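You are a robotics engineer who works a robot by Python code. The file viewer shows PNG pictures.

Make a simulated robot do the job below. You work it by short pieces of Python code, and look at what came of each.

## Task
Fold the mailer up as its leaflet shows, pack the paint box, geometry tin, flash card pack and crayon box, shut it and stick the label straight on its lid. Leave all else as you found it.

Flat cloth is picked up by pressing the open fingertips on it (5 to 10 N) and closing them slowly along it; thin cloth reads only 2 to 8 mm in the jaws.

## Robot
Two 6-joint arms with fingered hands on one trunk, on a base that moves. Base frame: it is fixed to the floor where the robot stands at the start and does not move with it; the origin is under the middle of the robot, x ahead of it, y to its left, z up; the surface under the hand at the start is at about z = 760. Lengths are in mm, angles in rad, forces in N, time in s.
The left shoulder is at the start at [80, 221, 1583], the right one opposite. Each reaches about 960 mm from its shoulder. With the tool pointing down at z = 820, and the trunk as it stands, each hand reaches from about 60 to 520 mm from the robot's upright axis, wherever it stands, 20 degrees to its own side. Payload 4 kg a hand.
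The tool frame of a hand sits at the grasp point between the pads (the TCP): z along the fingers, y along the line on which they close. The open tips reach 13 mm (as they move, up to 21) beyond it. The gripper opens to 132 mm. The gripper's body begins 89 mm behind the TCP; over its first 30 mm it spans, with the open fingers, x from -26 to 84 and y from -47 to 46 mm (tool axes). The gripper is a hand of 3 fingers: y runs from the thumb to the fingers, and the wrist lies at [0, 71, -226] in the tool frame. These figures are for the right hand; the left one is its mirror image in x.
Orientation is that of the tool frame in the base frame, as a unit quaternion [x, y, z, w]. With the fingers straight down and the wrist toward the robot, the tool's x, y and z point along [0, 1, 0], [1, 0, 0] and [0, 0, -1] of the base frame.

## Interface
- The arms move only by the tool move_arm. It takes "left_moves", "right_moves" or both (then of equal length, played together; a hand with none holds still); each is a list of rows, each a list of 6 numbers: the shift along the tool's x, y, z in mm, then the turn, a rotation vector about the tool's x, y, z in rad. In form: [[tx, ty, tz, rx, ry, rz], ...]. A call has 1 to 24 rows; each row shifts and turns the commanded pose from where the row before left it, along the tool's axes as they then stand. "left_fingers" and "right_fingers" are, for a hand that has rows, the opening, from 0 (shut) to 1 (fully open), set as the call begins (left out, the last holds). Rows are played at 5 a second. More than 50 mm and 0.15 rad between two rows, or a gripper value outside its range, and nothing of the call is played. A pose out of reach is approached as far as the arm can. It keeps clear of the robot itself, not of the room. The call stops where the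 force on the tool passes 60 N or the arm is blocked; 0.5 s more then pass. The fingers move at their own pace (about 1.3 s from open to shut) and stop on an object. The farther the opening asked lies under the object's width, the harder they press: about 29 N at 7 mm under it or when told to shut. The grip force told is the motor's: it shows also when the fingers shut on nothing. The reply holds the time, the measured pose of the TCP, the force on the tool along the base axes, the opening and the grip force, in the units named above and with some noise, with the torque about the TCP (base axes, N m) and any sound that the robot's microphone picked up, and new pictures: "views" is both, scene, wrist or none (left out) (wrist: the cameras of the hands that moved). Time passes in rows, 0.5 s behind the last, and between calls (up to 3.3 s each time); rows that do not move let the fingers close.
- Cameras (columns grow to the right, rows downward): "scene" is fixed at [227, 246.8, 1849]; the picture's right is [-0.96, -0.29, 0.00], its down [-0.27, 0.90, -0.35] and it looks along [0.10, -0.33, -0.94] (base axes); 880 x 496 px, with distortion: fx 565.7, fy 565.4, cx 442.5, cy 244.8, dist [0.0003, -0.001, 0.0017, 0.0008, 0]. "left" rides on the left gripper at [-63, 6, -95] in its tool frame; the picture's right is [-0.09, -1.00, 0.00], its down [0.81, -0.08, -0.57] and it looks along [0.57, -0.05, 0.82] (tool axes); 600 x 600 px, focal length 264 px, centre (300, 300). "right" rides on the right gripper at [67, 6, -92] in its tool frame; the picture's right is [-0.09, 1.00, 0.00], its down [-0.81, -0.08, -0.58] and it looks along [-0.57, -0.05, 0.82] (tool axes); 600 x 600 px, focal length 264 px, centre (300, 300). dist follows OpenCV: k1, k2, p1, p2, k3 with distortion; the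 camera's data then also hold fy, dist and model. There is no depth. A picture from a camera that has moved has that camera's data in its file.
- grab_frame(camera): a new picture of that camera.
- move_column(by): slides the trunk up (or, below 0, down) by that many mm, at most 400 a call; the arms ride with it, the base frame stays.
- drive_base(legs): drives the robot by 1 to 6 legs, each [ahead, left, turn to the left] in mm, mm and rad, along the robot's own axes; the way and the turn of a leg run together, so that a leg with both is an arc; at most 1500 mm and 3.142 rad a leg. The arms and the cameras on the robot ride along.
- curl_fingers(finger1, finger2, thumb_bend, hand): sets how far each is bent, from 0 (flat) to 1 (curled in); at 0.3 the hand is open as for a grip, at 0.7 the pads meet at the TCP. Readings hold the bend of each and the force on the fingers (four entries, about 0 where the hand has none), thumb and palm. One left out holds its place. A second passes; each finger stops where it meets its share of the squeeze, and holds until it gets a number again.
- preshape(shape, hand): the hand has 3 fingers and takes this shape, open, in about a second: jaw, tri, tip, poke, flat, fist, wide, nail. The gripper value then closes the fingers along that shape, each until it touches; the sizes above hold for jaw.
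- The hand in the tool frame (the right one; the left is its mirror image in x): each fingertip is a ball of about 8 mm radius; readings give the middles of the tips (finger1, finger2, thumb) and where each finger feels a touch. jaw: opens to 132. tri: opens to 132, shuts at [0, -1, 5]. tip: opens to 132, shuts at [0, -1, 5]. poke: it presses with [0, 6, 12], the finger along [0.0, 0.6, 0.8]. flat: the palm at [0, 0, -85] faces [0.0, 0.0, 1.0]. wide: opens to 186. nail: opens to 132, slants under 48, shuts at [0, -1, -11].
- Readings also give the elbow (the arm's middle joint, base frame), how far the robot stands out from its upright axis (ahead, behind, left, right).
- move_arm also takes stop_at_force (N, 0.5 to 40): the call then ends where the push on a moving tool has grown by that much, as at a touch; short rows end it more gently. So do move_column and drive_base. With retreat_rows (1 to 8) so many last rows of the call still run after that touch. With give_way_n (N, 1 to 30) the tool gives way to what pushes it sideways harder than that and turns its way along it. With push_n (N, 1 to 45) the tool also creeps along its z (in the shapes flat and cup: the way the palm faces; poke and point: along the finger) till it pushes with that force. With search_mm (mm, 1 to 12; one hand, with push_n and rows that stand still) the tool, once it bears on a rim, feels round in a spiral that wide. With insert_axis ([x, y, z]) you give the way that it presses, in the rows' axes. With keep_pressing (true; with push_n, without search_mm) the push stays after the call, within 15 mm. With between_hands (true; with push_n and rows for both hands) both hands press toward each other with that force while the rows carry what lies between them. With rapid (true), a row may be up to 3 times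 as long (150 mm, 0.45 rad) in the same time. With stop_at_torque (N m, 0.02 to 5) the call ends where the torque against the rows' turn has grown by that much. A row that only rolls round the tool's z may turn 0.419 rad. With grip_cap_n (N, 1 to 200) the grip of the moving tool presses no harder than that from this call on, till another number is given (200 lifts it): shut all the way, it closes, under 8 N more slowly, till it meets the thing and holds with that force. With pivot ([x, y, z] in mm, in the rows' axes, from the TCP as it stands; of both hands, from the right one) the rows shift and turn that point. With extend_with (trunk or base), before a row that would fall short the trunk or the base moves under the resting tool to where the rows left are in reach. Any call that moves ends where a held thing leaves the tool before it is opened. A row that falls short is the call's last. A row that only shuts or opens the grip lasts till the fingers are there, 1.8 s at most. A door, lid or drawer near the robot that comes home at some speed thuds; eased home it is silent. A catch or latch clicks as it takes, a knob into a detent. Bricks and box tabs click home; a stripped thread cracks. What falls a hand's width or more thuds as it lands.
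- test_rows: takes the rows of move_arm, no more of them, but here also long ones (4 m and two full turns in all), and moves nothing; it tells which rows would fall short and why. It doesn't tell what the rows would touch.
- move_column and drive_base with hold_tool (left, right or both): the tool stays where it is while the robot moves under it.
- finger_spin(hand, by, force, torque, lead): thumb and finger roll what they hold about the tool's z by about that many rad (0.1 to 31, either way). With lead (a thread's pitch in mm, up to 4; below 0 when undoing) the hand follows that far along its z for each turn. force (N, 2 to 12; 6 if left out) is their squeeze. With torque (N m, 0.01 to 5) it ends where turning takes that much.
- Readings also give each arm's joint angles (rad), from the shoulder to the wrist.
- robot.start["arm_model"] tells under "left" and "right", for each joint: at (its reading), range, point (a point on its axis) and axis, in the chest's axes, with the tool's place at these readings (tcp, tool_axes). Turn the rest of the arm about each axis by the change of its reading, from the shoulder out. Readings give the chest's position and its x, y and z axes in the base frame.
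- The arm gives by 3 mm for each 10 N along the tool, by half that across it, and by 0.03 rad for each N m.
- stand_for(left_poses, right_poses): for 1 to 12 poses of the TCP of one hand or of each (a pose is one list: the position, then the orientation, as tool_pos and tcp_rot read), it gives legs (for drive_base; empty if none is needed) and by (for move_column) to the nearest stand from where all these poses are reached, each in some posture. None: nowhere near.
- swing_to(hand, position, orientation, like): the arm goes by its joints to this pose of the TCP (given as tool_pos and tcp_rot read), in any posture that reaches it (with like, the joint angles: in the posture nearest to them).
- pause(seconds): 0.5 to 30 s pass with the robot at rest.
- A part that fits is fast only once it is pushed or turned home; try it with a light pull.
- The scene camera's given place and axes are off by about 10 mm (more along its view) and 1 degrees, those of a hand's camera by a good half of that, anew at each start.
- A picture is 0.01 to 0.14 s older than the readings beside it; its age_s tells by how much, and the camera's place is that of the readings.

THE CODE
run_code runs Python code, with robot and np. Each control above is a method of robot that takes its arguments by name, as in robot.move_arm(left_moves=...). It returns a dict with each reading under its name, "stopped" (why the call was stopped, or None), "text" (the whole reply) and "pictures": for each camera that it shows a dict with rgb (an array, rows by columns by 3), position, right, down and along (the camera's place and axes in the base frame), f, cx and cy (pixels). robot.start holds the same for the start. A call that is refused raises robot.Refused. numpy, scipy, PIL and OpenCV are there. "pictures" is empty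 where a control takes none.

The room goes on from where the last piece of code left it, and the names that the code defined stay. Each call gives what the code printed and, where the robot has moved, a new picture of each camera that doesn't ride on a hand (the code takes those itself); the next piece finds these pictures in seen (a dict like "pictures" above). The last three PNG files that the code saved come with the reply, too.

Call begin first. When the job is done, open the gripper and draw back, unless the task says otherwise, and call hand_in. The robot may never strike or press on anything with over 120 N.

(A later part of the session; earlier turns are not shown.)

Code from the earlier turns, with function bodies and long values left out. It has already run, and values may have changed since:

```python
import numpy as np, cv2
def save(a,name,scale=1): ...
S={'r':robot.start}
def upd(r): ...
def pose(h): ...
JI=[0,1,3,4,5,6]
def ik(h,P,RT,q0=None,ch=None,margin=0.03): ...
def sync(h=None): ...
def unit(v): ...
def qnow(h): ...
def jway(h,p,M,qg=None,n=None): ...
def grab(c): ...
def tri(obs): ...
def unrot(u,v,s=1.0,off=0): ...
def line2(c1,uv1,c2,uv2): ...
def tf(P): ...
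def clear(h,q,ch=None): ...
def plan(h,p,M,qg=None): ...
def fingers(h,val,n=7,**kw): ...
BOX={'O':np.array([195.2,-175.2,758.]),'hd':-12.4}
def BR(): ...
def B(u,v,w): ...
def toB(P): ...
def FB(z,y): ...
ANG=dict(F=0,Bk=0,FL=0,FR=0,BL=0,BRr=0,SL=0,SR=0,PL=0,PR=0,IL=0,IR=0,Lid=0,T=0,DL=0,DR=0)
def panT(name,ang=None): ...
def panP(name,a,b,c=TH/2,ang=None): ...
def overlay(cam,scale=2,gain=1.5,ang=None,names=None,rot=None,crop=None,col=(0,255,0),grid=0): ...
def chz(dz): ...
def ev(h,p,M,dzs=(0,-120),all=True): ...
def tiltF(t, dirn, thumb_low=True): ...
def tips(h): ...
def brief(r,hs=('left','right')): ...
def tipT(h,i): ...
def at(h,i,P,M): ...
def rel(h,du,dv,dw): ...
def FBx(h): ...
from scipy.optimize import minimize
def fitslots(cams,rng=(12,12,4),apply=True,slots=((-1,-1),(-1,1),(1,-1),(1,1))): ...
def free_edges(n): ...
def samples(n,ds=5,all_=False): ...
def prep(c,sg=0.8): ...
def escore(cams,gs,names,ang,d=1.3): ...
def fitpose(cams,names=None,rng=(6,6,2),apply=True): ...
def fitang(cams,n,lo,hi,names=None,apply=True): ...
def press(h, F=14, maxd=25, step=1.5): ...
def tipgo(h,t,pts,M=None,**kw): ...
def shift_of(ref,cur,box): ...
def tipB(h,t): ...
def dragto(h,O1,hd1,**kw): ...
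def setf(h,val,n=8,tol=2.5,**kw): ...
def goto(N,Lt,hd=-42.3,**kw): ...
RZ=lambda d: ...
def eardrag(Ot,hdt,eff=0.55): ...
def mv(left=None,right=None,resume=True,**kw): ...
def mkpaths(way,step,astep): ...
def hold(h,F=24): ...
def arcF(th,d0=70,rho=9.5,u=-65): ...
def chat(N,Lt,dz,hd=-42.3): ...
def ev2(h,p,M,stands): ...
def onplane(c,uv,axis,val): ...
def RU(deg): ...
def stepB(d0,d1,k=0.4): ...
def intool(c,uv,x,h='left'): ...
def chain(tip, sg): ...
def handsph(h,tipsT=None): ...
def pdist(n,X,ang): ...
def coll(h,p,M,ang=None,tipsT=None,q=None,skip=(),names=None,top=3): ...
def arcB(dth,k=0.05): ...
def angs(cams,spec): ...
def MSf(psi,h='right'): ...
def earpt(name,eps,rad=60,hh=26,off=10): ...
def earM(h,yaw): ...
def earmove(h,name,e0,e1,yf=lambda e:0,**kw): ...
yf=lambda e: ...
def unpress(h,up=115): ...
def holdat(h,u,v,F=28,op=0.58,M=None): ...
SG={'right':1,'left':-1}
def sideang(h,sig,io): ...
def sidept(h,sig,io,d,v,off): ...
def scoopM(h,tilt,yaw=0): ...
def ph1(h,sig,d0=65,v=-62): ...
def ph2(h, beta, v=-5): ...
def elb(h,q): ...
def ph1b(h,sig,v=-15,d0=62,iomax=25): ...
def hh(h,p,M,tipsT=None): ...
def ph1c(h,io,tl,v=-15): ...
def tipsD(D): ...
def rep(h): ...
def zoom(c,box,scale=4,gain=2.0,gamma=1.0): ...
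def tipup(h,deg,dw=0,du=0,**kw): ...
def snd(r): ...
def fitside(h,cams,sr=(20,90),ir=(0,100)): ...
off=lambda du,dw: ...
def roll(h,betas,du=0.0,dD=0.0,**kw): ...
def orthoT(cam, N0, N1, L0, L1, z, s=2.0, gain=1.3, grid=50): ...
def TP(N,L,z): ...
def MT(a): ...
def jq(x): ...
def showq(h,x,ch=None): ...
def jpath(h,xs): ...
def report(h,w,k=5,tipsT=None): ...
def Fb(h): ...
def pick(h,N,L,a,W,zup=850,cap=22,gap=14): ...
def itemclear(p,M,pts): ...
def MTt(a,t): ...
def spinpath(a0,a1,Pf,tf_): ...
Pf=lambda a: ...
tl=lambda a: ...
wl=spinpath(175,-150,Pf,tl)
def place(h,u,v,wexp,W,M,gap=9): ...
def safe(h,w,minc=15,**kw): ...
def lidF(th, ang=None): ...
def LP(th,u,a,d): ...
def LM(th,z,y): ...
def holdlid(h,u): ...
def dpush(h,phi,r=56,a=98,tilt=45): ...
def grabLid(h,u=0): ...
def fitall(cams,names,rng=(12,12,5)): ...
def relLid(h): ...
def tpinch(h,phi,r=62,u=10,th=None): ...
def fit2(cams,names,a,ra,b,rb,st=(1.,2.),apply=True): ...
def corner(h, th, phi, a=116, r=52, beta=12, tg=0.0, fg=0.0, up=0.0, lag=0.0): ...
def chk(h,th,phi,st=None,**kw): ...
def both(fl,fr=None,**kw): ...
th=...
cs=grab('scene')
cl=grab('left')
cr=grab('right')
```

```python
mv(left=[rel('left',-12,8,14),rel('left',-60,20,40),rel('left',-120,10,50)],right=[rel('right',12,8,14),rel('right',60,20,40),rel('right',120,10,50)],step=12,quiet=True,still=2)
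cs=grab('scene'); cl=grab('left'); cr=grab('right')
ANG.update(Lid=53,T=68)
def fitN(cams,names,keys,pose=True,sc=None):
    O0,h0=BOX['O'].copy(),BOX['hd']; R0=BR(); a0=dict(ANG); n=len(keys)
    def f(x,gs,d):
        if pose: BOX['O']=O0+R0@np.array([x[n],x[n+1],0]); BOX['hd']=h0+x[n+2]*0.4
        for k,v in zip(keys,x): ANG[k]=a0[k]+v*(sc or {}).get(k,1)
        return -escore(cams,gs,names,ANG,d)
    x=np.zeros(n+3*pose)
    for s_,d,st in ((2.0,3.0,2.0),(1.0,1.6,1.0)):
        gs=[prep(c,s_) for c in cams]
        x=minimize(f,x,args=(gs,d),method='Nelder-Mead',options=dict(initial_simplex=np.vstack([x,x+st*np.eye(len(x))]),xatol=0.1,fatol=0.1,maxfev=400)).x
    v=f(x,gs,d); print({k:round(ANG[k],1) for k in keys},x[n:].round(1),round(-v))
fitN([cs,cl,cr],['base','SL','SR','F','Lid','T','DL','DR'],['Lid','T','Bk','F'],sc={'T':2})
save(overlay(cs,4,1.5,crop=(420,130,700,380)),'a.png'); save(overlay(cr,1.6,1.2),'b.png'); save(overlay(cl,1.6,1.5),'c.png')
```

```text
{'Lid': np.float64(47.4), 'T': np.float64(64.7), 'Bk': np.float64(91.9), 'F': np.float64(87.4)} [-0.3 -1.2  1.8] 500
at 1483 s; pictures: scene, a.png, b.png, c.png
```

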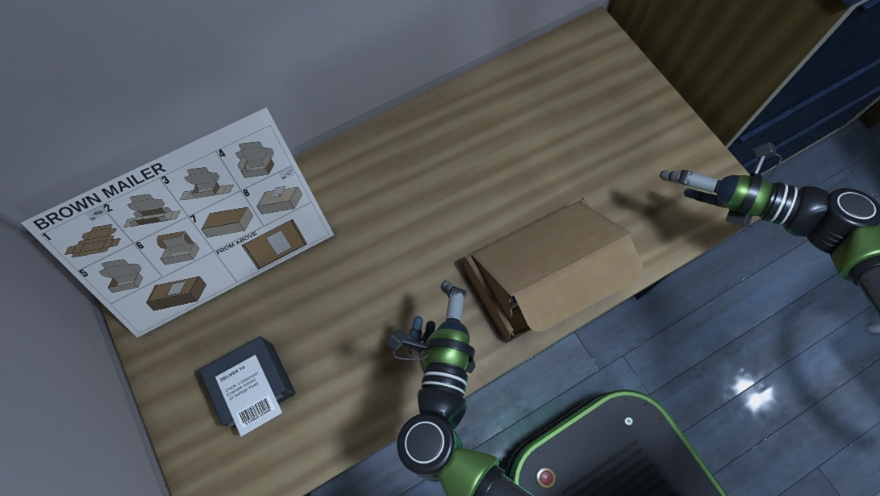

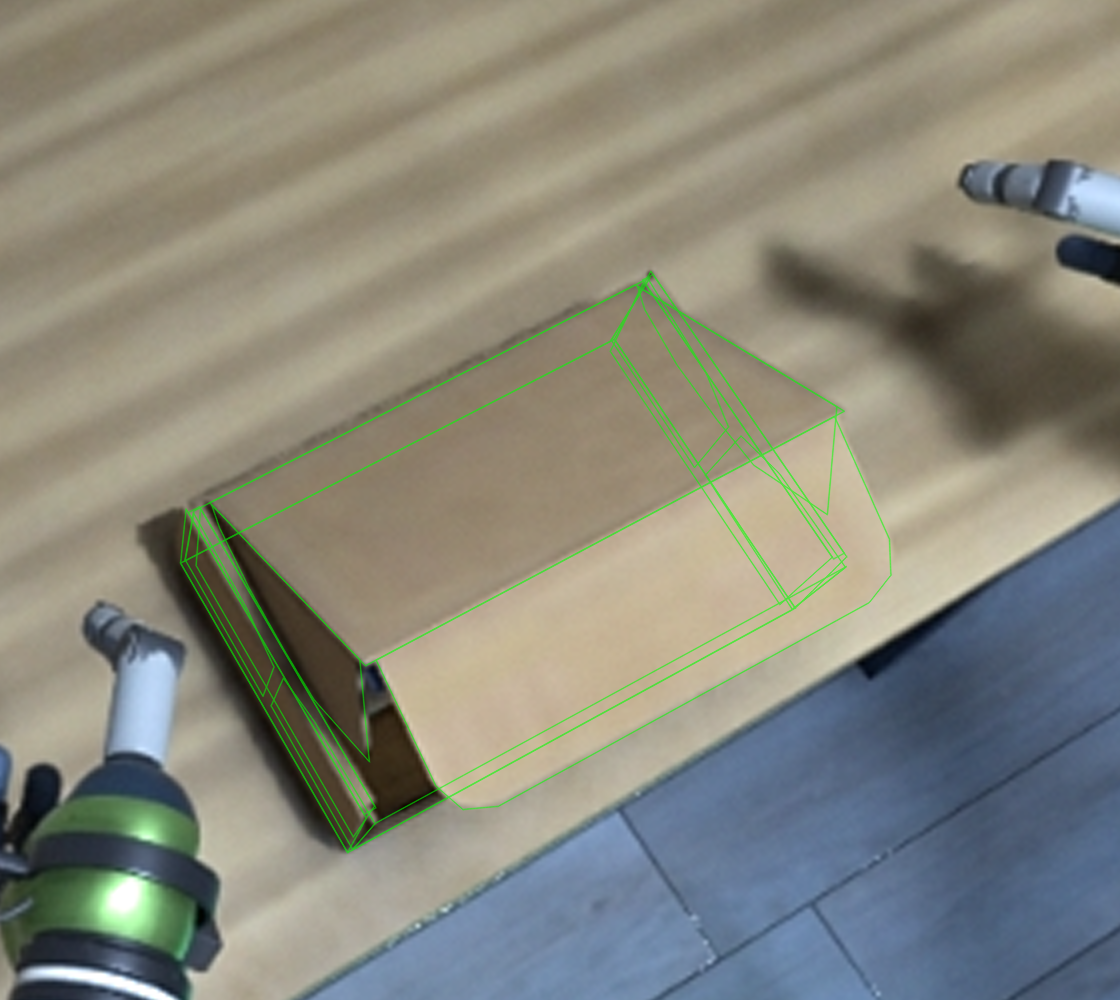

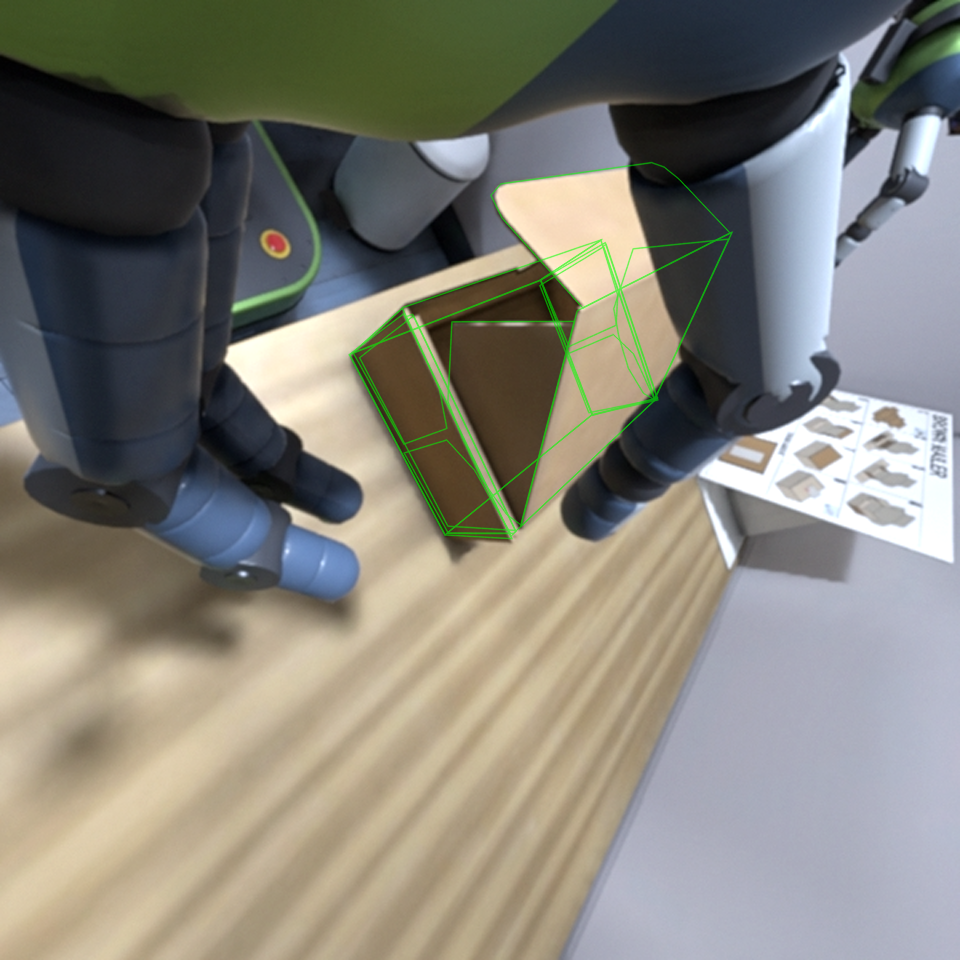

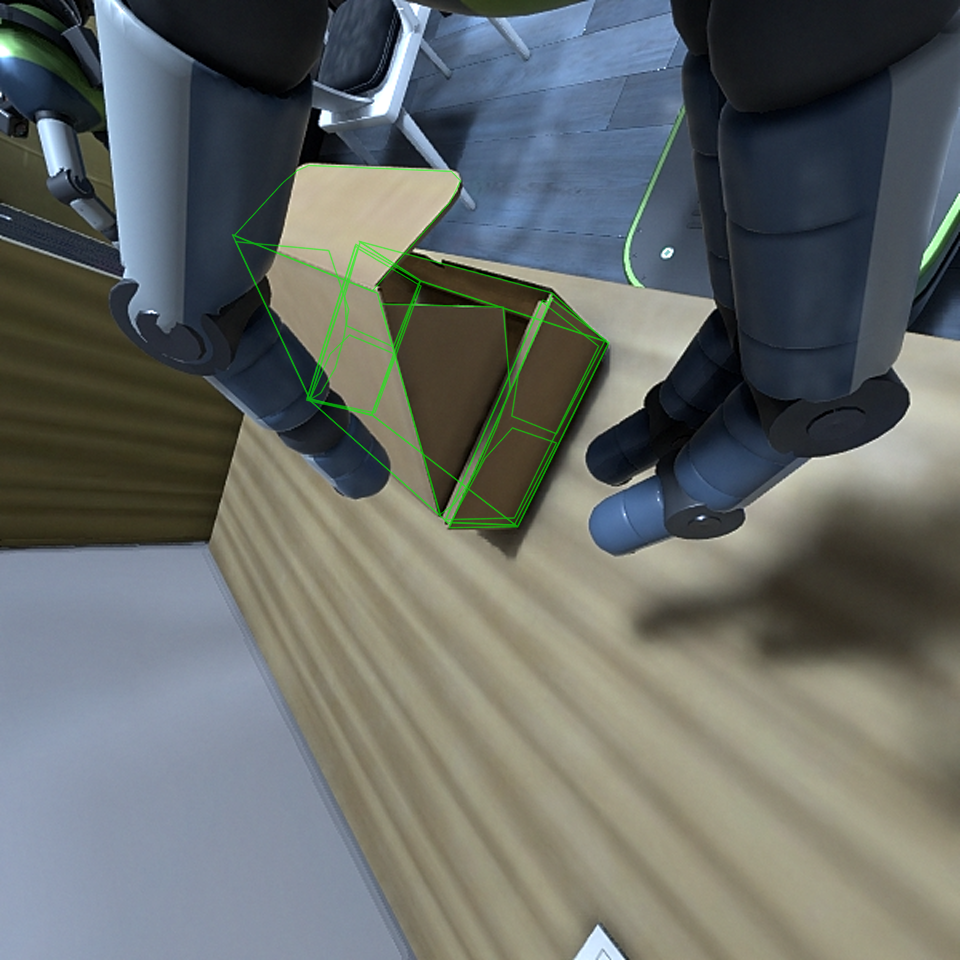

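```python
DT=76.0
def tuck(h,th,phi,r=42,u=15,fg=0.0,tg=0.0,back=0.0,D=None):
    D=D or DT; f=np.radians(phi); o=9.3+tg
    Pt=np.array([158+r*np.cos(f)+o*np.sin(f), r*np.sin(f)-o*np.cos(f)])   # (a,d)
    dd=-9.3-fg-Pt[1]; da=-np.sqrt(max(D*D-dd*dd,1)); y=np.array([0,da,dd])/D; z=np.array([0,y[2],-y[1]])
    tcp=np.array([SG[h]*u,Pt[0],Pt[1]])+y*(D/2+0.5)-z*(4+back)
    return LP(th,*tcp),LM(th,z,y)
def backstop(du=0,dv=0,dw=0):
    z=unit(np.array([np.sin(np.radians(12)),-np.sin(np.radians(6)),-1.])); y=np.array([-1,0.085,0.])
    M=FB(z,y); return at('left',np.array([0,-75,4.]),B(25+du,82+11.5+dv,52+dw),M)
TO=[[-12,74,5],[12,74,5],[0,-75,4]]
st=(-235,0,-140); ch=chat(*st)
def hh2(a,b):
    (h1,p1,M1,t1),(h2,p2,M2,t2)=a,b
    C,R1,n1=handsph(h1,t1); C2,R2,n2=handsph(h2,t2); X=p1+C@M1.T; X2=p2+C2@M2.T
    d=np.linalg.norm(X[:,None]-X2[None],axis=2)-R1[:,None]-R2[None]; i,j=np.unravel_index(d.argmin(),d.shape); return round(d[i,j]),n1[i],n2[j]
pb,Mb=backstop(); print([toB(pb+Mb@np.array(t)).round(0) for t in TO],coll('left',pb,Mb,tipsT=TO,top=4))
ev2('left',pb,Mb,[st]); ev2('left',*backstop(-60,30,110),[st])
for th,ph,kw in [(47.4,60,dict(fg=10,back=50)),(47.4,64,dict(fg=10)),(50,85,dict(fg=6)),(52,106,dict(fg=1)),(60,106,{}),(69,106,{})]:
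    p,M=tuck('right',th,ph,**kw); an=dict(ANG,Lid=th,T=max(ph,64.7)); T=[toB(p+M@np.array(t)).round(0) for t in tipsD(DT)]
    print(th,ph,'tilt',round(np.degrees(np.arcsin((BR().T@M)[1,2]))),T[0],T[2],'Ttip',toB(panP('T',0,402,1,an)).round(0),coll('right',p,M,an,tipsD(DT),skip=('th_9','f1_9','f2_9'),top=2),hh2(('right',p,M,tipsD(DT)),('left',pb,Mb,TO)))
    ev2('right',p,M,[st])
```

```text
[array([-119.,  115.,   19.]), array([-121.,   91.,   21.]), array([25., 93., 52.])] [(0, 'Bk', 'f2_9'), (2, 'BL', 'f2_9'), (2, 'SL', 'f2_4'), (4, 'IL', 'f2_4')]
left [-49.  99.  40.] (-235, 0, -140) [([-0.13, 0.3, 1.11, 0.91, -1.53, 1.5], 93, [223.0, 202.0])]
left [-109.  129.  150.] (-235, 0, -140) [([-0.01, 0.35, 1.36, 0.93, -1.81, 1.67], 203, [241.0, 220.0])]
47.4 60 tilt 2 [  3.  -9. 234.] [ 15. -85. 233.] Ttip [   0. -112.  156.] [(57, 'Lid', 'f1_8'), (58, 'T', 'f1_8')] (101, 'f1_9', 'bracket')
right [ 15. -46. 238.] (-235, 0, -140) []
47.4 64 tilt 4 [  3.  -7. 183.] [ 15. -83. 180.] Ttip [   0. -112.  156.] [(11, 'T', 'th_8'), (19, 'Lid', 'f2_8')] (84, 'f1_7', 'bracket')
right [ 15. -45. 186.] (-235, 0, -140) []
50 85 tilt 10 [  3.  -6. 170.] [ 15. -81. 158.] Ttip [  0. -98. 125.] [(10, 'T', 'th_8'), (15, 'Lid', 'f2_8')] (82, 'f1_7', 'bracket')
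right [ 15. -43. 169.] (-235, 0, -140) []
52 106 tilt 8 [  3.   4. 152.] [ 15. -72. 142.] Ttip [  0. -75. 105.] [(8, 'T', 'th_8'), (10, 'Lid', 'f2_8')] (72, 'f1_4', 'bracket')
right [ 15. -34. 151.] (-235, 0, -140) []
60 106 tilt 15 [  3.  -5. 139.] [ 15. -78. 120.] Ttip [  0. -77.  83.] [(8, 'T', 'th_8'), (9, 'Lid', 'f2_8')] (77, 'f1_4', 'bracket')
right [ 15. -42. 134.] (-235, 0, -140) []
69 106 tilt 24 [  3. -12. 126.] [ 15. -82.  95.] Ttip [  0. -74.  59.] [(8, 'T', 'th_8'), (9, 'Lid', 'f2_8')] (86, 'f1_4', 'bracket')
right [ 15. -48. 115.] (-235, 0, -140) []
at 1483 s; pictures: none, as the robot has not moved
```

```python
def tuck(h,th,phi,r=42,u=15,fg=0.0,tg=0.0,back=0.0,D=None):
    D=D or DT; f=np.radians(phi); o=9.3+fg
    Pf=np.array([158+r*np.cos(f)+o*np.sin(f), r*np.sin(f)-o*np.cos(f)])   # finger tips (a,d)
    dd=-9.3-tg-Pf[1]; da=-np.sqrt(max(D*D-dd*dd,1)); e=np.array([0,da,dd])/D; z=np.array([0,e[2],-e[1]])
    tcp=np.array([SG[h]*u,Pf[0],Pf[1]])+e*(D/2-0.5)-z*(5+back)
    return LP(th,*tcp),LM(th,z,-e)
def backstop(du=0,dv=0,dw=0):
    z=unit(np.array([np.sin(np.radians(8)),-np.sin(np.radians(6)),-1.])); y=np.array([-1,0.085,0.])
    M=FB(z,y); return at('left',np.array([0,-75,4.]),B(48+du,82+11+dv,68+dw),M)
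pb,Mb=backstop(); print([toB(pb+Mb@np.array(t)).round(0) for t in TO],coll('left',pb,Mb,tipsT=TO,top=4))
ev2('left',pb,Mb,[st]); ev2('left',*backstop(-60,30,90),[st])
for th,ph,kw in [(47.4,60,dict(tg=10,back=50,fg=4)),(47.4,64,dict(tg=10)),(50,85,dict(tg=6)),(52,106,dict(tg=1)),(60,106,{}),(69,106,{})]:
    p,M=tuck('right',th,ph,u=0,**kw); an=dict(ANG,Lid=th,T=max(ph,64.7)); T=[toB(p+M@np.array(t)).round(0) for t in tipsD(DT)]
    print(th,ph,'tilt',round(np.degrees(np.arcsin((BR().T@M)[1,2]))),T[0],T[2],coll('right',p,M,an,tipsD(DT),skip=('th_9','f1_9','f2_9'),top=2),hh2(('right',p,M,tipsD(DT)),('left',pb,Mb,TO)))
    ev2('right',p,M,[st])
```

```text
[array([-98., 115.,  44.]), array([-100.,   91.,   47.]), array([48., 93., 68.])] [(2, 'Bk', 'f2_9'), (6, 'Lid', 'f2_6'), (15, 'DL', 'f2_6'), (17, 'IL', 'f2_9')]
left [-27.  99.  61.] (-235, 0, -140) [([-0.2, 0.29, 1.2, 0.85, -1.53, 1.62], 115, [219.0, 191.0])]
left [-87. 129. 151.] (-235, 0, -140) [([-0.08, 0.35, 1.38, 0.86, -1.78, 1.72], 205, [241.0, 208.0])]
47.4 60 tilt 0 [ 12. -84. 237.] [  0.  -8. 237.] [(60, 'Lid', 'th_8'), (60, 'T', 'th_8')] (72, 'th_9', 'bracket')
right [  0. -47. 241.] (-235, 0, -140) [([-0.8, -0.06, 2.22, -0.5, -1.65, -2.46], 297, [89.0, -210.0])]
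47.4 64 tilt 4 [ 12. -83. 180.] [  0.  -7. 185.] [(11, 'T', 'f2_8'), (21, 'Lid', 'th_8')] (54, 'th_4', 'bracket')
right [  0. -46. 187.] (-235, 0, -140) [([-0.84, -0.15, 2.12, -0.57, -1.46, -2.34], 243, [66.0, -234.0])]
50 85 tilt 10 [ 12. -81. 158.] [ -0.  -6. 172.] [(10, 'T', 'f2_8'), (16, 'Lid', 'th_8')] (52, 'th_4', 'bracket')
right [ -0. -45. 169.] (-235, 0, -140) [([-0.9, -0.2, 2.09, -0.69, -1.35, -2.22], 224, [53.0, -252.0])]
52 106 tilt 8 [ 12. -72. 142.] [ -0.   3. 154.] [(8, 'T', 'f1_8'), (12, 'Lid', 'th_8')] (40, 'th_4', 'bracket')
right [ -0. -35. 152.] (-235, 0, -140) [([-0.86, -0.19, 2.03, -0.66, -1.31, -2.23], 207, [56.0, -246.0])]
60 106 tilt 15 [ 12. -78. 120.] [  0.  -5. 141.] [(8, 'T', 'f1_8'), (11, 'Lid', 'th_8')] (51, 'th_4', 'bracket')
right [  0. -43. 135.] (-235, 0, -140) [([-0.95, -0.25, 1.99, -0.83, -1.23, -2.06], 187, [45.0, -266.0])]
69 106 tilt 24 [ 12. -82.  95.] [ -0. -13. 127.] [(8, 'T', 'f2_8'), (11, 'F', 'f2_8')] (65, 'th_4', 'bracket')
right [ -0. -50. 115.] (-235, 0, -140) [([-1.06, -0.3, 1.91, -1.06, -1.18, -1.82], 161, [42.0, -285.0])]
at 1483 s; pictures: none, as the robot has not moved
```

```python
print(qnow('left')[JI].round(2),qnow('right')[JI].round(2))
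p=B(230,-110,310); M=MT(135); q,e,a=ik('right',p,M,[-0.2,-0.2,0,2.0,-0.6,-1.4,-2.2]); print(q[JI].round(2),e)
wr=jpath('right',[[0.15,-0.05,1.75,0.7,-1.0,0.2],q[JI]]); wr[-1]=(p,M); report('right',wr,4)
p=B(-250,-10,270); M=Mb; q,e,a=ik('left',p,M,[0.2,0.1,0,1.6,0.8,-1.7,1.6]); print(q[JI].round(2),e)
wl=jway('left',p,M,q); report('left',wl,3)
```

```text
[ 0.42 -0.18  1.49  1.54 -1.15  0.89] [ 0.46 -0.3   1.59  1.58 -1.04  0.86]
[-0.14 -0.28  2.22 -0.54 -1.49 -2.29] 3.0800531895111057e-12
[ 180. -239.] 977 [(111, 'DR', 'th_7')] 218 cabinet5 [  23. -197.]
[ 264. -243.] 1044 [(141, 'Lid', 'th_4')] 198 cabinet6 [  64. -217.]
[ 317. -209.] 1124 [(182, 'Lid', 'palm')] 226 cabinet2 [  93. -223.]
[ 293. -164.] 1130 [(162, 'Lid', 'th_4')] 249 cabinet2 [  79. -221.]
[ 255. -128.] 1116 [(143, 'Lid', 'th_4')] 270 cabinet2 [  64. -221.]
[ 206. -116.] 1091 [(131, 'Lid', 'th_8')] 291 cabinet3 [  49. -221.]
[ 152. -133.] 1067 [(108, 'Lid', 'th_9')] 294 cabinet4 [  35. -224.]
[  97. -177.] 1058 [(119, 'Lid', 'f2_9')] 285 cabinet7 [  20. -227.]
[  59. -220.] 1069 [(157, 'T', 'f2_9')] 260 cabinet7 [  10. -231.]
[ 0.24  0.28  1.44  0.83 -1.98  1.49] 5.014660282446328
sols []
Traceback (most recent call last):
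  File "code200", line 5, in <module>
    wl=jway('left',p,M,q); report('left',wl,3)
  File "code7", line 45, in jway
    if not sols: raise Bad('no ik')
                 ^^^^^^^^^^^^^^^^^^
Bad: no ik
at 1483 s; pictures: none, as the robot has not moved
```

```python
p=B(-270,-10,190); M=Mb; q,e,a=ik('left',p,M,[0.2,0.1,0,1.6,0.8,-1.7,1.6]); print(q[JI].round(2),e)
wl=jway('left',p,M,q)
safe('right',wr,minc=50,step=35,astep=0.13,rf=(DT-17)/132)
safe('left',wl,minc=30,step=30,lf=1.0)
goto(-235,0)
pl,Ml=pose('left'); print(toB(pl))
mv(left=[(B(-230,120,140),Mb)],step=20,quiet=True)
r=upd(robot.move_column(by=-140,hold_tool='left')); sync(); brief(r); print(r['chest position'])
```

```text
[ 0.28  0.33  1.13  0.75 -1.86  1.26] 5.799254926482326e-08
safe (107, 'DR', 'th_9') 195 cabinet6 q [-0.14 -0.28  2.22 -0.54 -1.49 -2.29]
safe (69, 'DL', 'th_9') 221 table4 q [ 0.28  0.33  1.13  0.75 -1.86  1.26]
l B [-268.    91.6  189.5] err [0. 0. 0.] F [ 1.3  0.2 -0.6] open 129.8 ff [0.0, 0.0, 0.0, 0.1, 0.0, 0.1] q [ 0.29  0.33  1.13  0.76 -1.87  1.26]
r B [234.8  -7.4 310.5] err [0. 0. 0.] F [-0.4 -0.7  1.5] open 58.2 ff [0.1, 0.0, 0.0, 0.0, 0.0, 0.0] q [-0.13 -0.3   2.23 -0.53 -1.47 -2.3 ]
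[-167.4, 160.8, -0.734] [-232.    6.]
[-267.98325606   91.58652584  189.5       ]
l B [-229.8  121.   140.9] err [0. 0. 0.] F [ 0.6 -0.1  0.2] open 129.8 ff [0.0, 0.0, 0.0, 0.1, 0.1, 0.0] q [ 0.2   0.34  1.38  0.85 -1.98  1.52]
r B [235.1  -7.5 170.1] err [0. 0. 0.] F [-0.3 -0.   0.1] open 58.2 ff [0.0, 0.0, 0.1, 0.0, 0.0, 0.0] q [-0.13 -0.3   2.23 -0.53 -1.47 -2.3 ]
[-163.0, 155.2, 1440.4]
at 1506 s; pictures: scene
```

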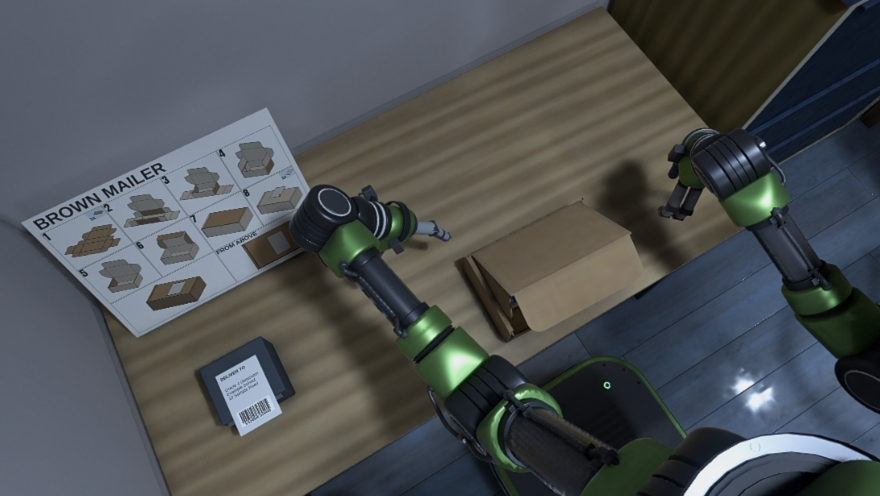

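```python
safe('left',[backstop(-60,35,60),backstop(0,25,10),backstop(0,6,0)],minc=4,step=20,still=2)
for k in range(5):
    mv(left=[rel('left',0,-1.5,0)],quiet=True,still=2); ff=S['r']['left_finger forces']; print(ff,FBx('left').round(1))
    if max(ff)>0.3: break
rep('left')
h='right'
safe(h,[(B(170,-40,235),MT(160)),tuck(h,47.4,60,u=0,tg=10,back=50,fg=4),tuck(h,47.4,62,u=0,tg=10,fg=4)],minc=6,step=20,still=2)
cs=grab('scene'); cl=grab('left'); cr=grab('right')
save(overlay(cr,1.6,1.2),'b.png'); save(overlay(cl,1.6,1.5),'c.png')
```

```text
safe (7, 'Bk', 'f2_9') 115 table4 q [-0.22  0.28  1.22  0.85 -1.53  1.64]
[0.1, 0.1, 0.0, 0.0, 0.1, 0.1] [-0.3 -0.  -0.1]
[0.0, 0.0, 0.0, 0.0, 0.0, 0.1] [-0.6 -0.2 -0.5]
[0.0, 0.0, 0.1, 0.0, 0.0, 0.0] [-0.2  0.5  0.4]
[0.1, 0.1, 0.0, 0.0, 0.0, 0.0] [ 0.2 -0.4  0.5]
[0.0, 0.8, 0.0, 0.0, 0.6, 0.0] [-0.9  2.   0.7]
tips [array([-98.2, 114.7,  43.7]), array([-100.3,   90.1,   45.8]), array([47.9, 91.4, 66.4])] F [-0.9  2.   0.7] [0.0, 0.8, 0.0, 0.0, 0.6, 0.0] op 131.2 | other [-0.6  0.8 -0.2]
safe (5, 'T', 'f1_9') 239 table4 q [-0.82 -0.14  2.15 -0.53 -1.52 -2.37]
Traceback (most recent call last):
  File "code202", line 7, in <module>
    safe(h,[(B(170,-40,235),MT(160)),tuck(h,47.4,60,u=0,tg=10,back=50,fg=4),tuck(h,47.4,62,u=0,tg=10,fg=4)],minc=6,step=20,still=2)
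    ~~~~^^^^^^^^^^^^^^^^^^^^^^^^^^^^^^^^^^^^^^^^^^^^^^^^^^^^^^^^^^^^^^^^^^^^^^^^^^^^^^^^^^^^^^^^^^^^^^^^^^^^^^^^^^^^^^^^^^^^^^^^^^^
  File "code166", line 8, in safe
    assert c[0]>=minc and c2[0]>=minc, 'too close'
           ^^^^^^^^^^^^^^^^^^^^^^^^^^
AssertionError: too close
at 1513 s; pictures: scene
```

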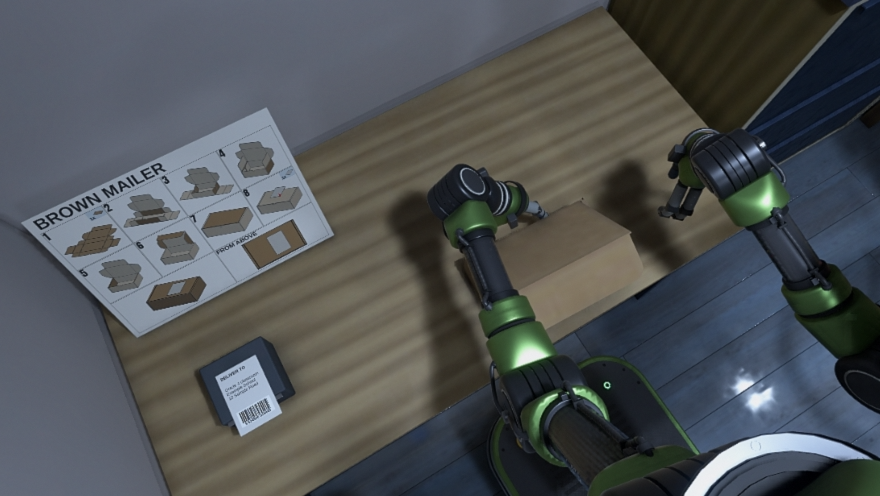

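```python
safe(h,[(B(170,-40,235),MT(160)),tuck(h,47.4,60,u=0,tg=10,back=50,fg=4),tuck(h,47.4,62,u=0,tg=10,fg=4)],minc=4,step=20,still=2)
rep(h); print(hh(h,*pose(h)))
cs=grab('scene'); cl=grab('left'); cr=grab('right')
save(overlay(cr,1.6,1.2),'b.png'); save(overlay(cl,1.6,1.5),'c.png')
```

```text
safe (5, 'T', 'f1_9') 239 table4 q [-0.82 -0.14  2.15 -0.53 -1.52 -2.37]
tips [array([ 10.7, -83. , 183.8]), array([-13.7, -83.6, 185.3]), array([ -1. ,  -8.8, 186.2])] F [ 0.3 -0.3 -0.9] [0.0, 0.1, 0.0, 0.0, 0.1, 0.0] op 58.2 | other [-0.3  1.6  0. ]
(52, 'th_4', 'bracket')
at 1517 s; pictures: scene, b.png, c.png
```

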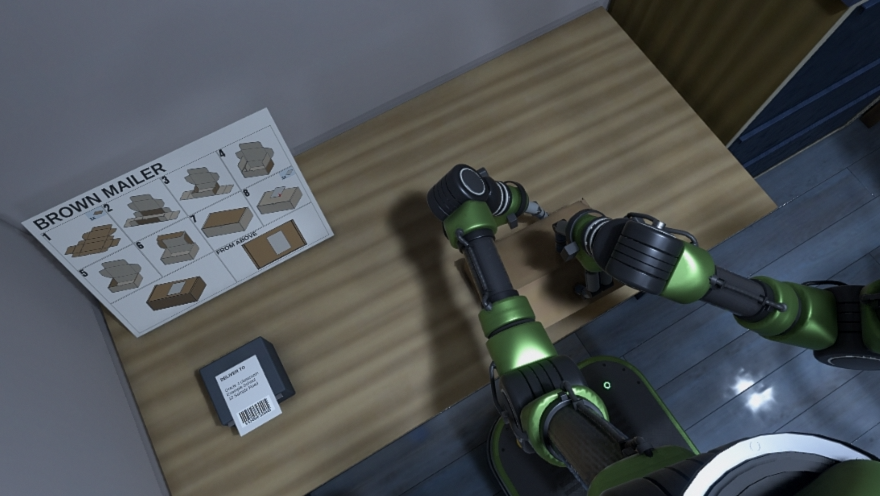

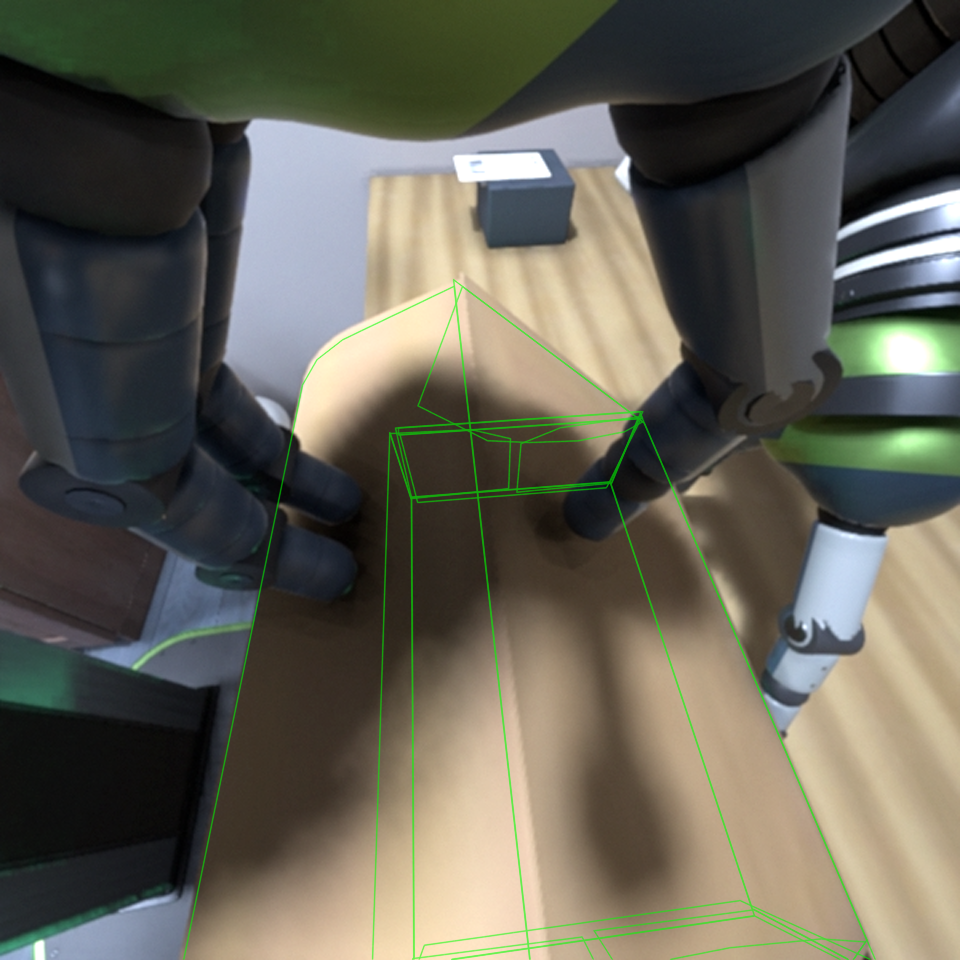

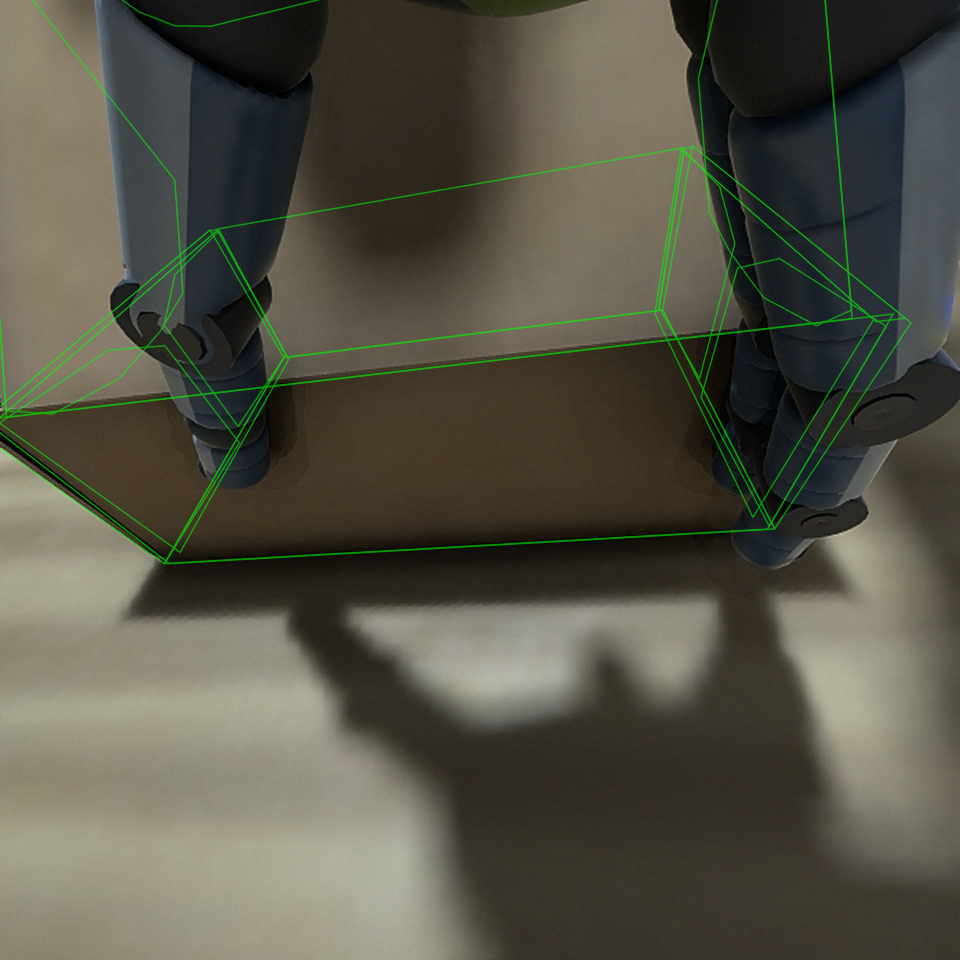

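```python
for th,ph,tg in [(47.5,72,8),(48,82,6),(49,91,4),(50.5,99,2),(52,105,0)]:
    mv(right=[tuck(h,th,ph,u=0,tg=tg)],step=3,astep=0.04,quiet=True,still=2,rs=False); print(th,ph,end=' '); rep(h)
cs=grab('scene'); cl=grab('left'); cr=grab('right')
ANG.update(Lid=52,T=100,Bk=90.5)
fit2([cs,cr],['Lid','T'],'Lid',(45,62),'T',(84,114))
print(toB(panP('T',0,402,1)).round(1))
save(overlay(cr,1.6,1.3),'b.png'); save(overlay(cs,5,1.5,crop=(450,180,670,360)),'a.png')
```

```text
47.5 72 tips [array([ 12.1, -80.7, 174.6]), array([-12.5, -79.6, 174.5]), array([  0.2,  -5.7, 181.7])] F [ 0.7 -1.4  1. ] [1.1, 0.7, 0.1, 0.1, 0.0, 0.1] op 59.0 | other [1.6 0.3 0.2]
48 82 tips [array([ 10.1, -79. , 165.8]), array([-14.1, -78.7, 164.2]), array([ -2. ,  -4.3, 175.4])] F [ 1.7 -1.7  1.9] [1.3, 1.3, 0.0, 0.0, 0.0, 0.0] op 59.1 | other [-0.7  1.8 -0.4]
49 91 tips [array([ 11.4, -78.5, 159. ]), array([-12.6, -77.9, 158.8]), array([ -0.9,  -4. , 169.5])] F [ 0.1 -2.6  3.1] [2.1, 1.6, 0.1, 0.0, 0.1, 0.0] op 58.6 | other [0.5 1.8 0. ]
50.5 99 tips [array([ 11.5, -74.2, 149.8]), array([-13.2, -74.5, 148.2]), array([ -0.8,   0.3, 160.3])] F [-0.4 -4.1  3.2] [1.4, 2.8, 0.0, 0.1, 0.0, 0.0] op 58.8 | other [-0.1  1.8 -0.9]
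52 105 tips [array([ 11.7, -72.7, 142.5]), array([-12.3, -71.7, 142.2]), array([ -0.5,   1.5, 152.9])] F [ 0.2 -4.5  1.4] [2.5, 1.9, 0.1, 0.0, 0.0, 0.0] op 58.5 | other [-0.2  1.3 -0.9]
[(92.1, 61.0, 98.0), (91.1, 60.0, 98.0), (90.7, 59.0, 98.0)]
[  0.  -84.9  87.3]
at 1523 s; pictures: scene, b.png, a.png
```

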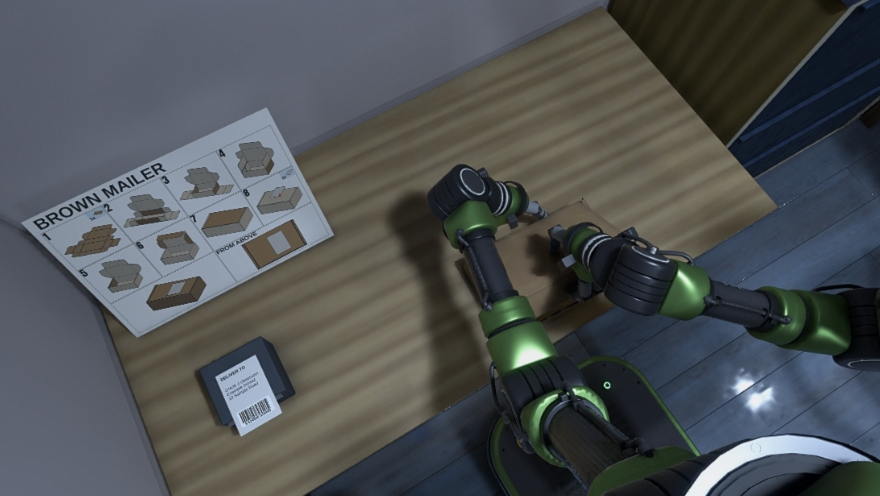

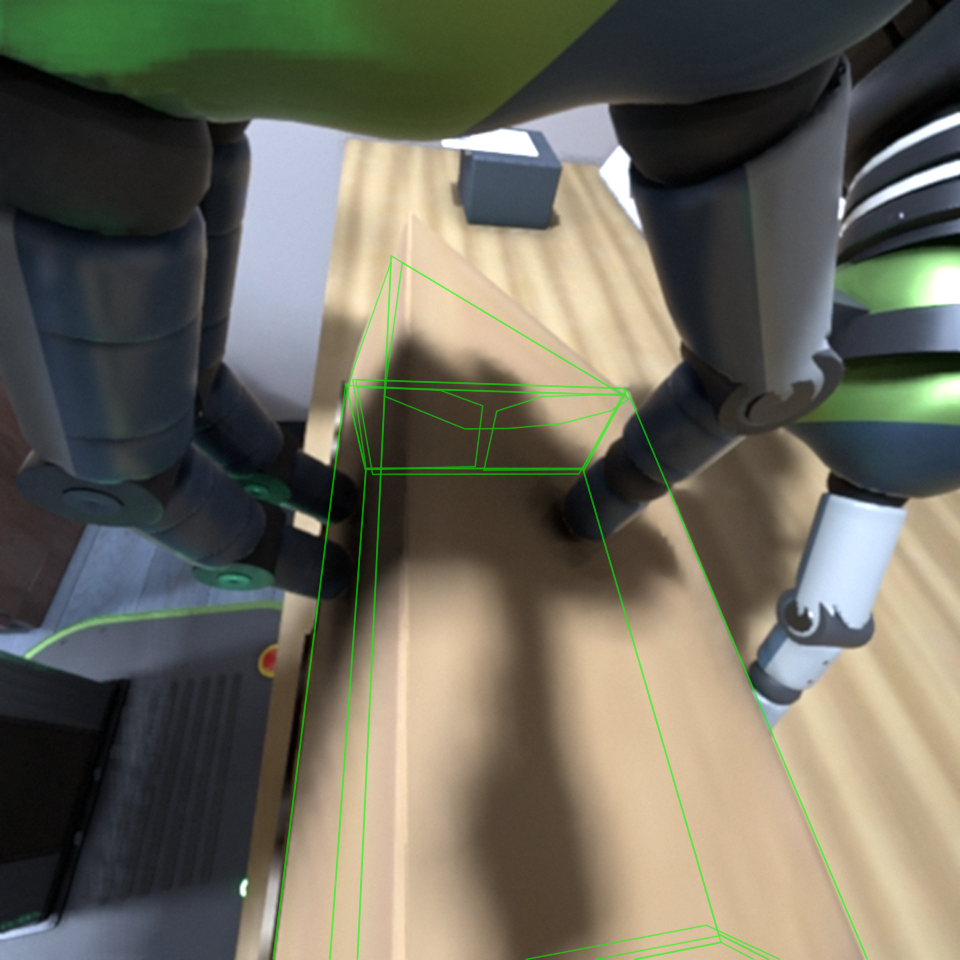

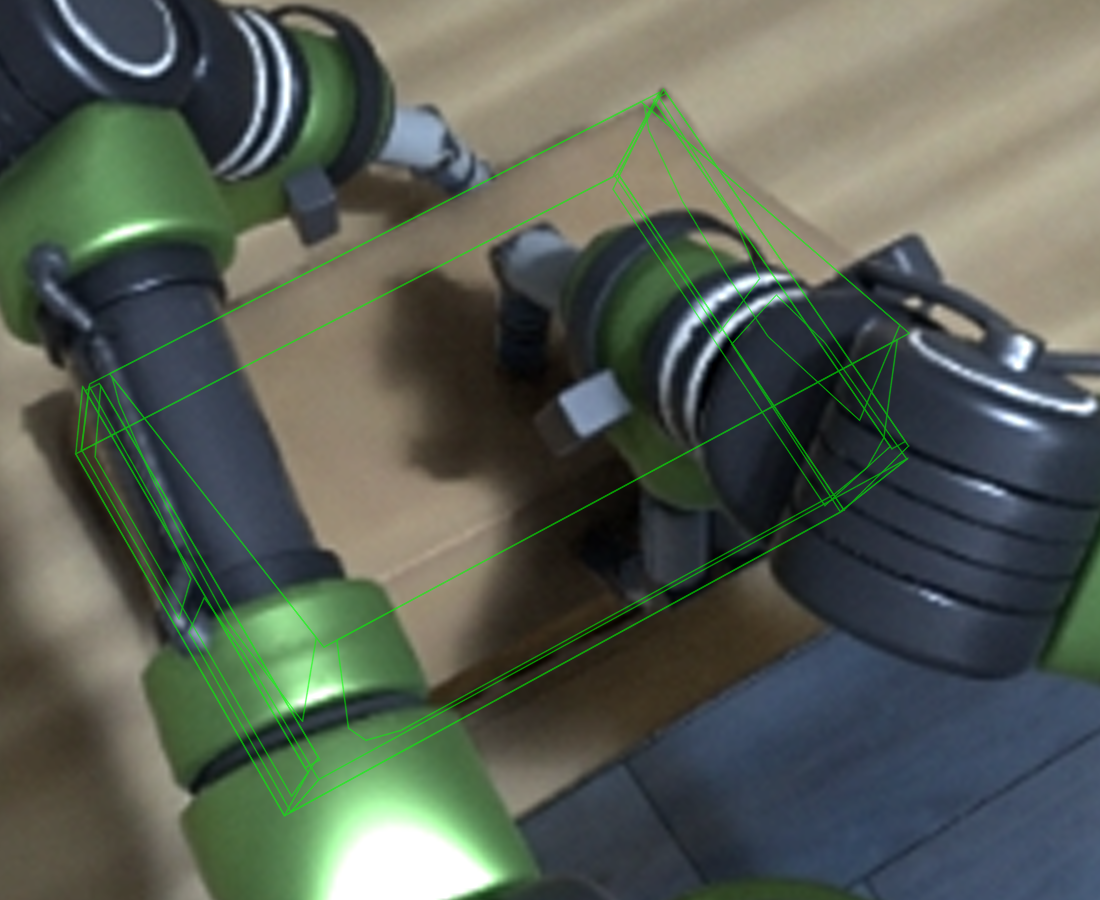

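```python
import inspect
print(ANG)
print(BOX)
cs=grab('scene'); cl=grab('left'); cr=grab('right')
save(cs['rgb'],'s.png'); save(cl['rgb'],'l.png'); save(cr['rgb'],'r.png')
```

```text
{'F': np.float64(87.40379182168085), 'Bk': 90.5, 'FL': 90, 'FR': 90, 'BL': 90, 'BRr': 90, 'SL': 90, 'SR': 90, 'PL': 90, 'PR': 90, 'IL': 90, 'IR': 90, 'Lid': 61.0, 'T': 98.0, 'DL': 88, 'DR': 88}
{'O': array([ 136.30964932, -119.49671321,  759.        ]), 'hd': np.float64(-45.480050164532564)}
at 1523 s; pictures: s.png, l.png, r.png
```

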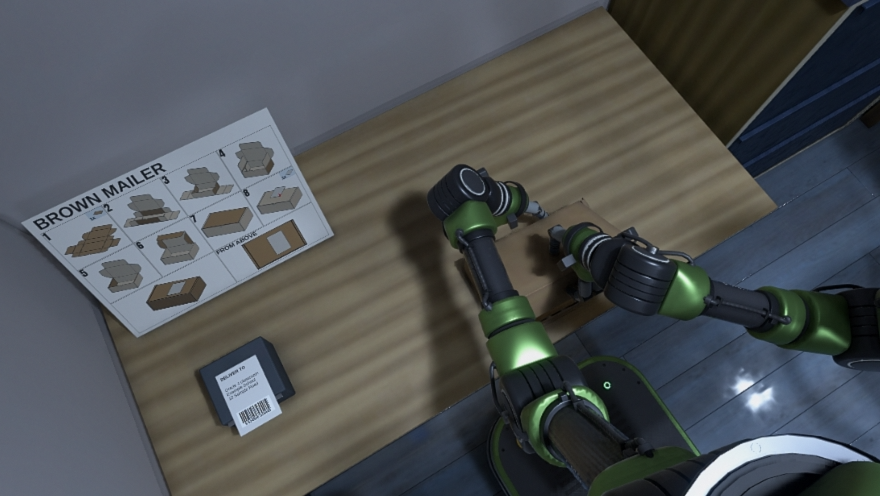

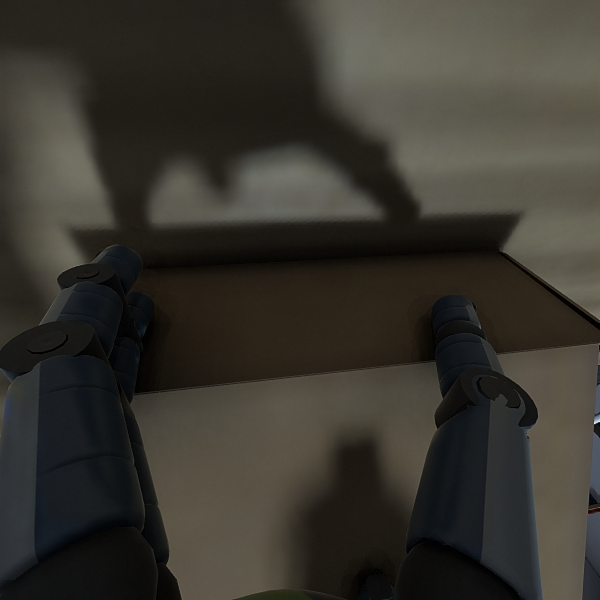

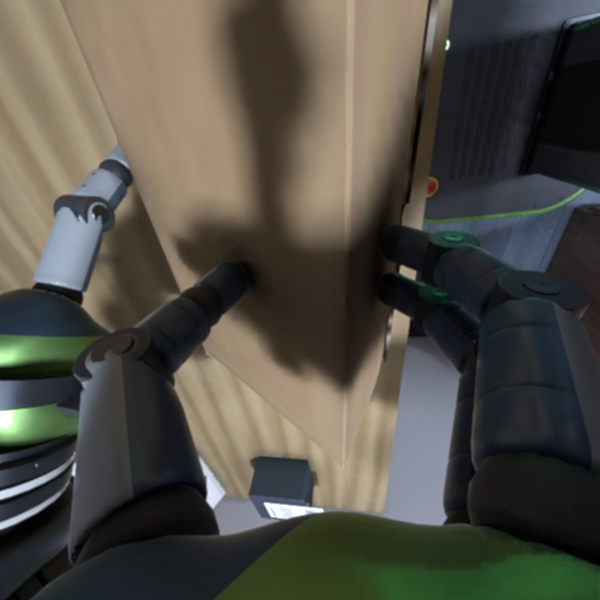

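```python
ANG['Lid']=51.; ANG['T']=103.
print(DT)
h='right'
rep(h)
r=mv(right=[tuck(h,54,106,u=0),tuck(h,56,106,u=0)],step=3,astep=0.04,rs=False,still=2)
rep(h)
ANG['Lid']=55.;ANG['T']=104.
cr=grab('right'); save(cr['rgb'],'r.png'); save(overlay(cr,2,1.3,names=['Lid','T','F']),'o.png')
```

```text
76.0
tips [array([ 11.7, -72.7, 142.5]), array([-12.3, -71.7, 142.2]), array([ -0.5,   1.5, 152.9])] F [ 0.2 -4.5  1.4] [2.5, 1.9, 0.1, 0.0, 0.0, 0.0] op 58.5 | other [-0.2  1.3 -0.9]
r B [-1.000e-01 -3.590e+01  1.458e+02] err [-0.1 -0.  -0.5] F [-0.7 -2.8  3.4] open 58.2 ff [1.9, 2.0, 0.0, 0.0, 0.1, 0.1] q [-0.89 -0.23  2.05 -0.7  -1.3  -2.19]
tips [array([ 12.1, -72. , 134.9]), array([-12.6, -72.6, 133.3]), array([ -0.3,   1.7, 148.4])] F [-0.7 -2.8  3.4] [1.9, 2.0, 0.0, 0.0, 0.1, 0.1] op 58.2 | other [0.9 1.6 0.2]
at 1525 s; pictures: scene, r.png, o.png
```

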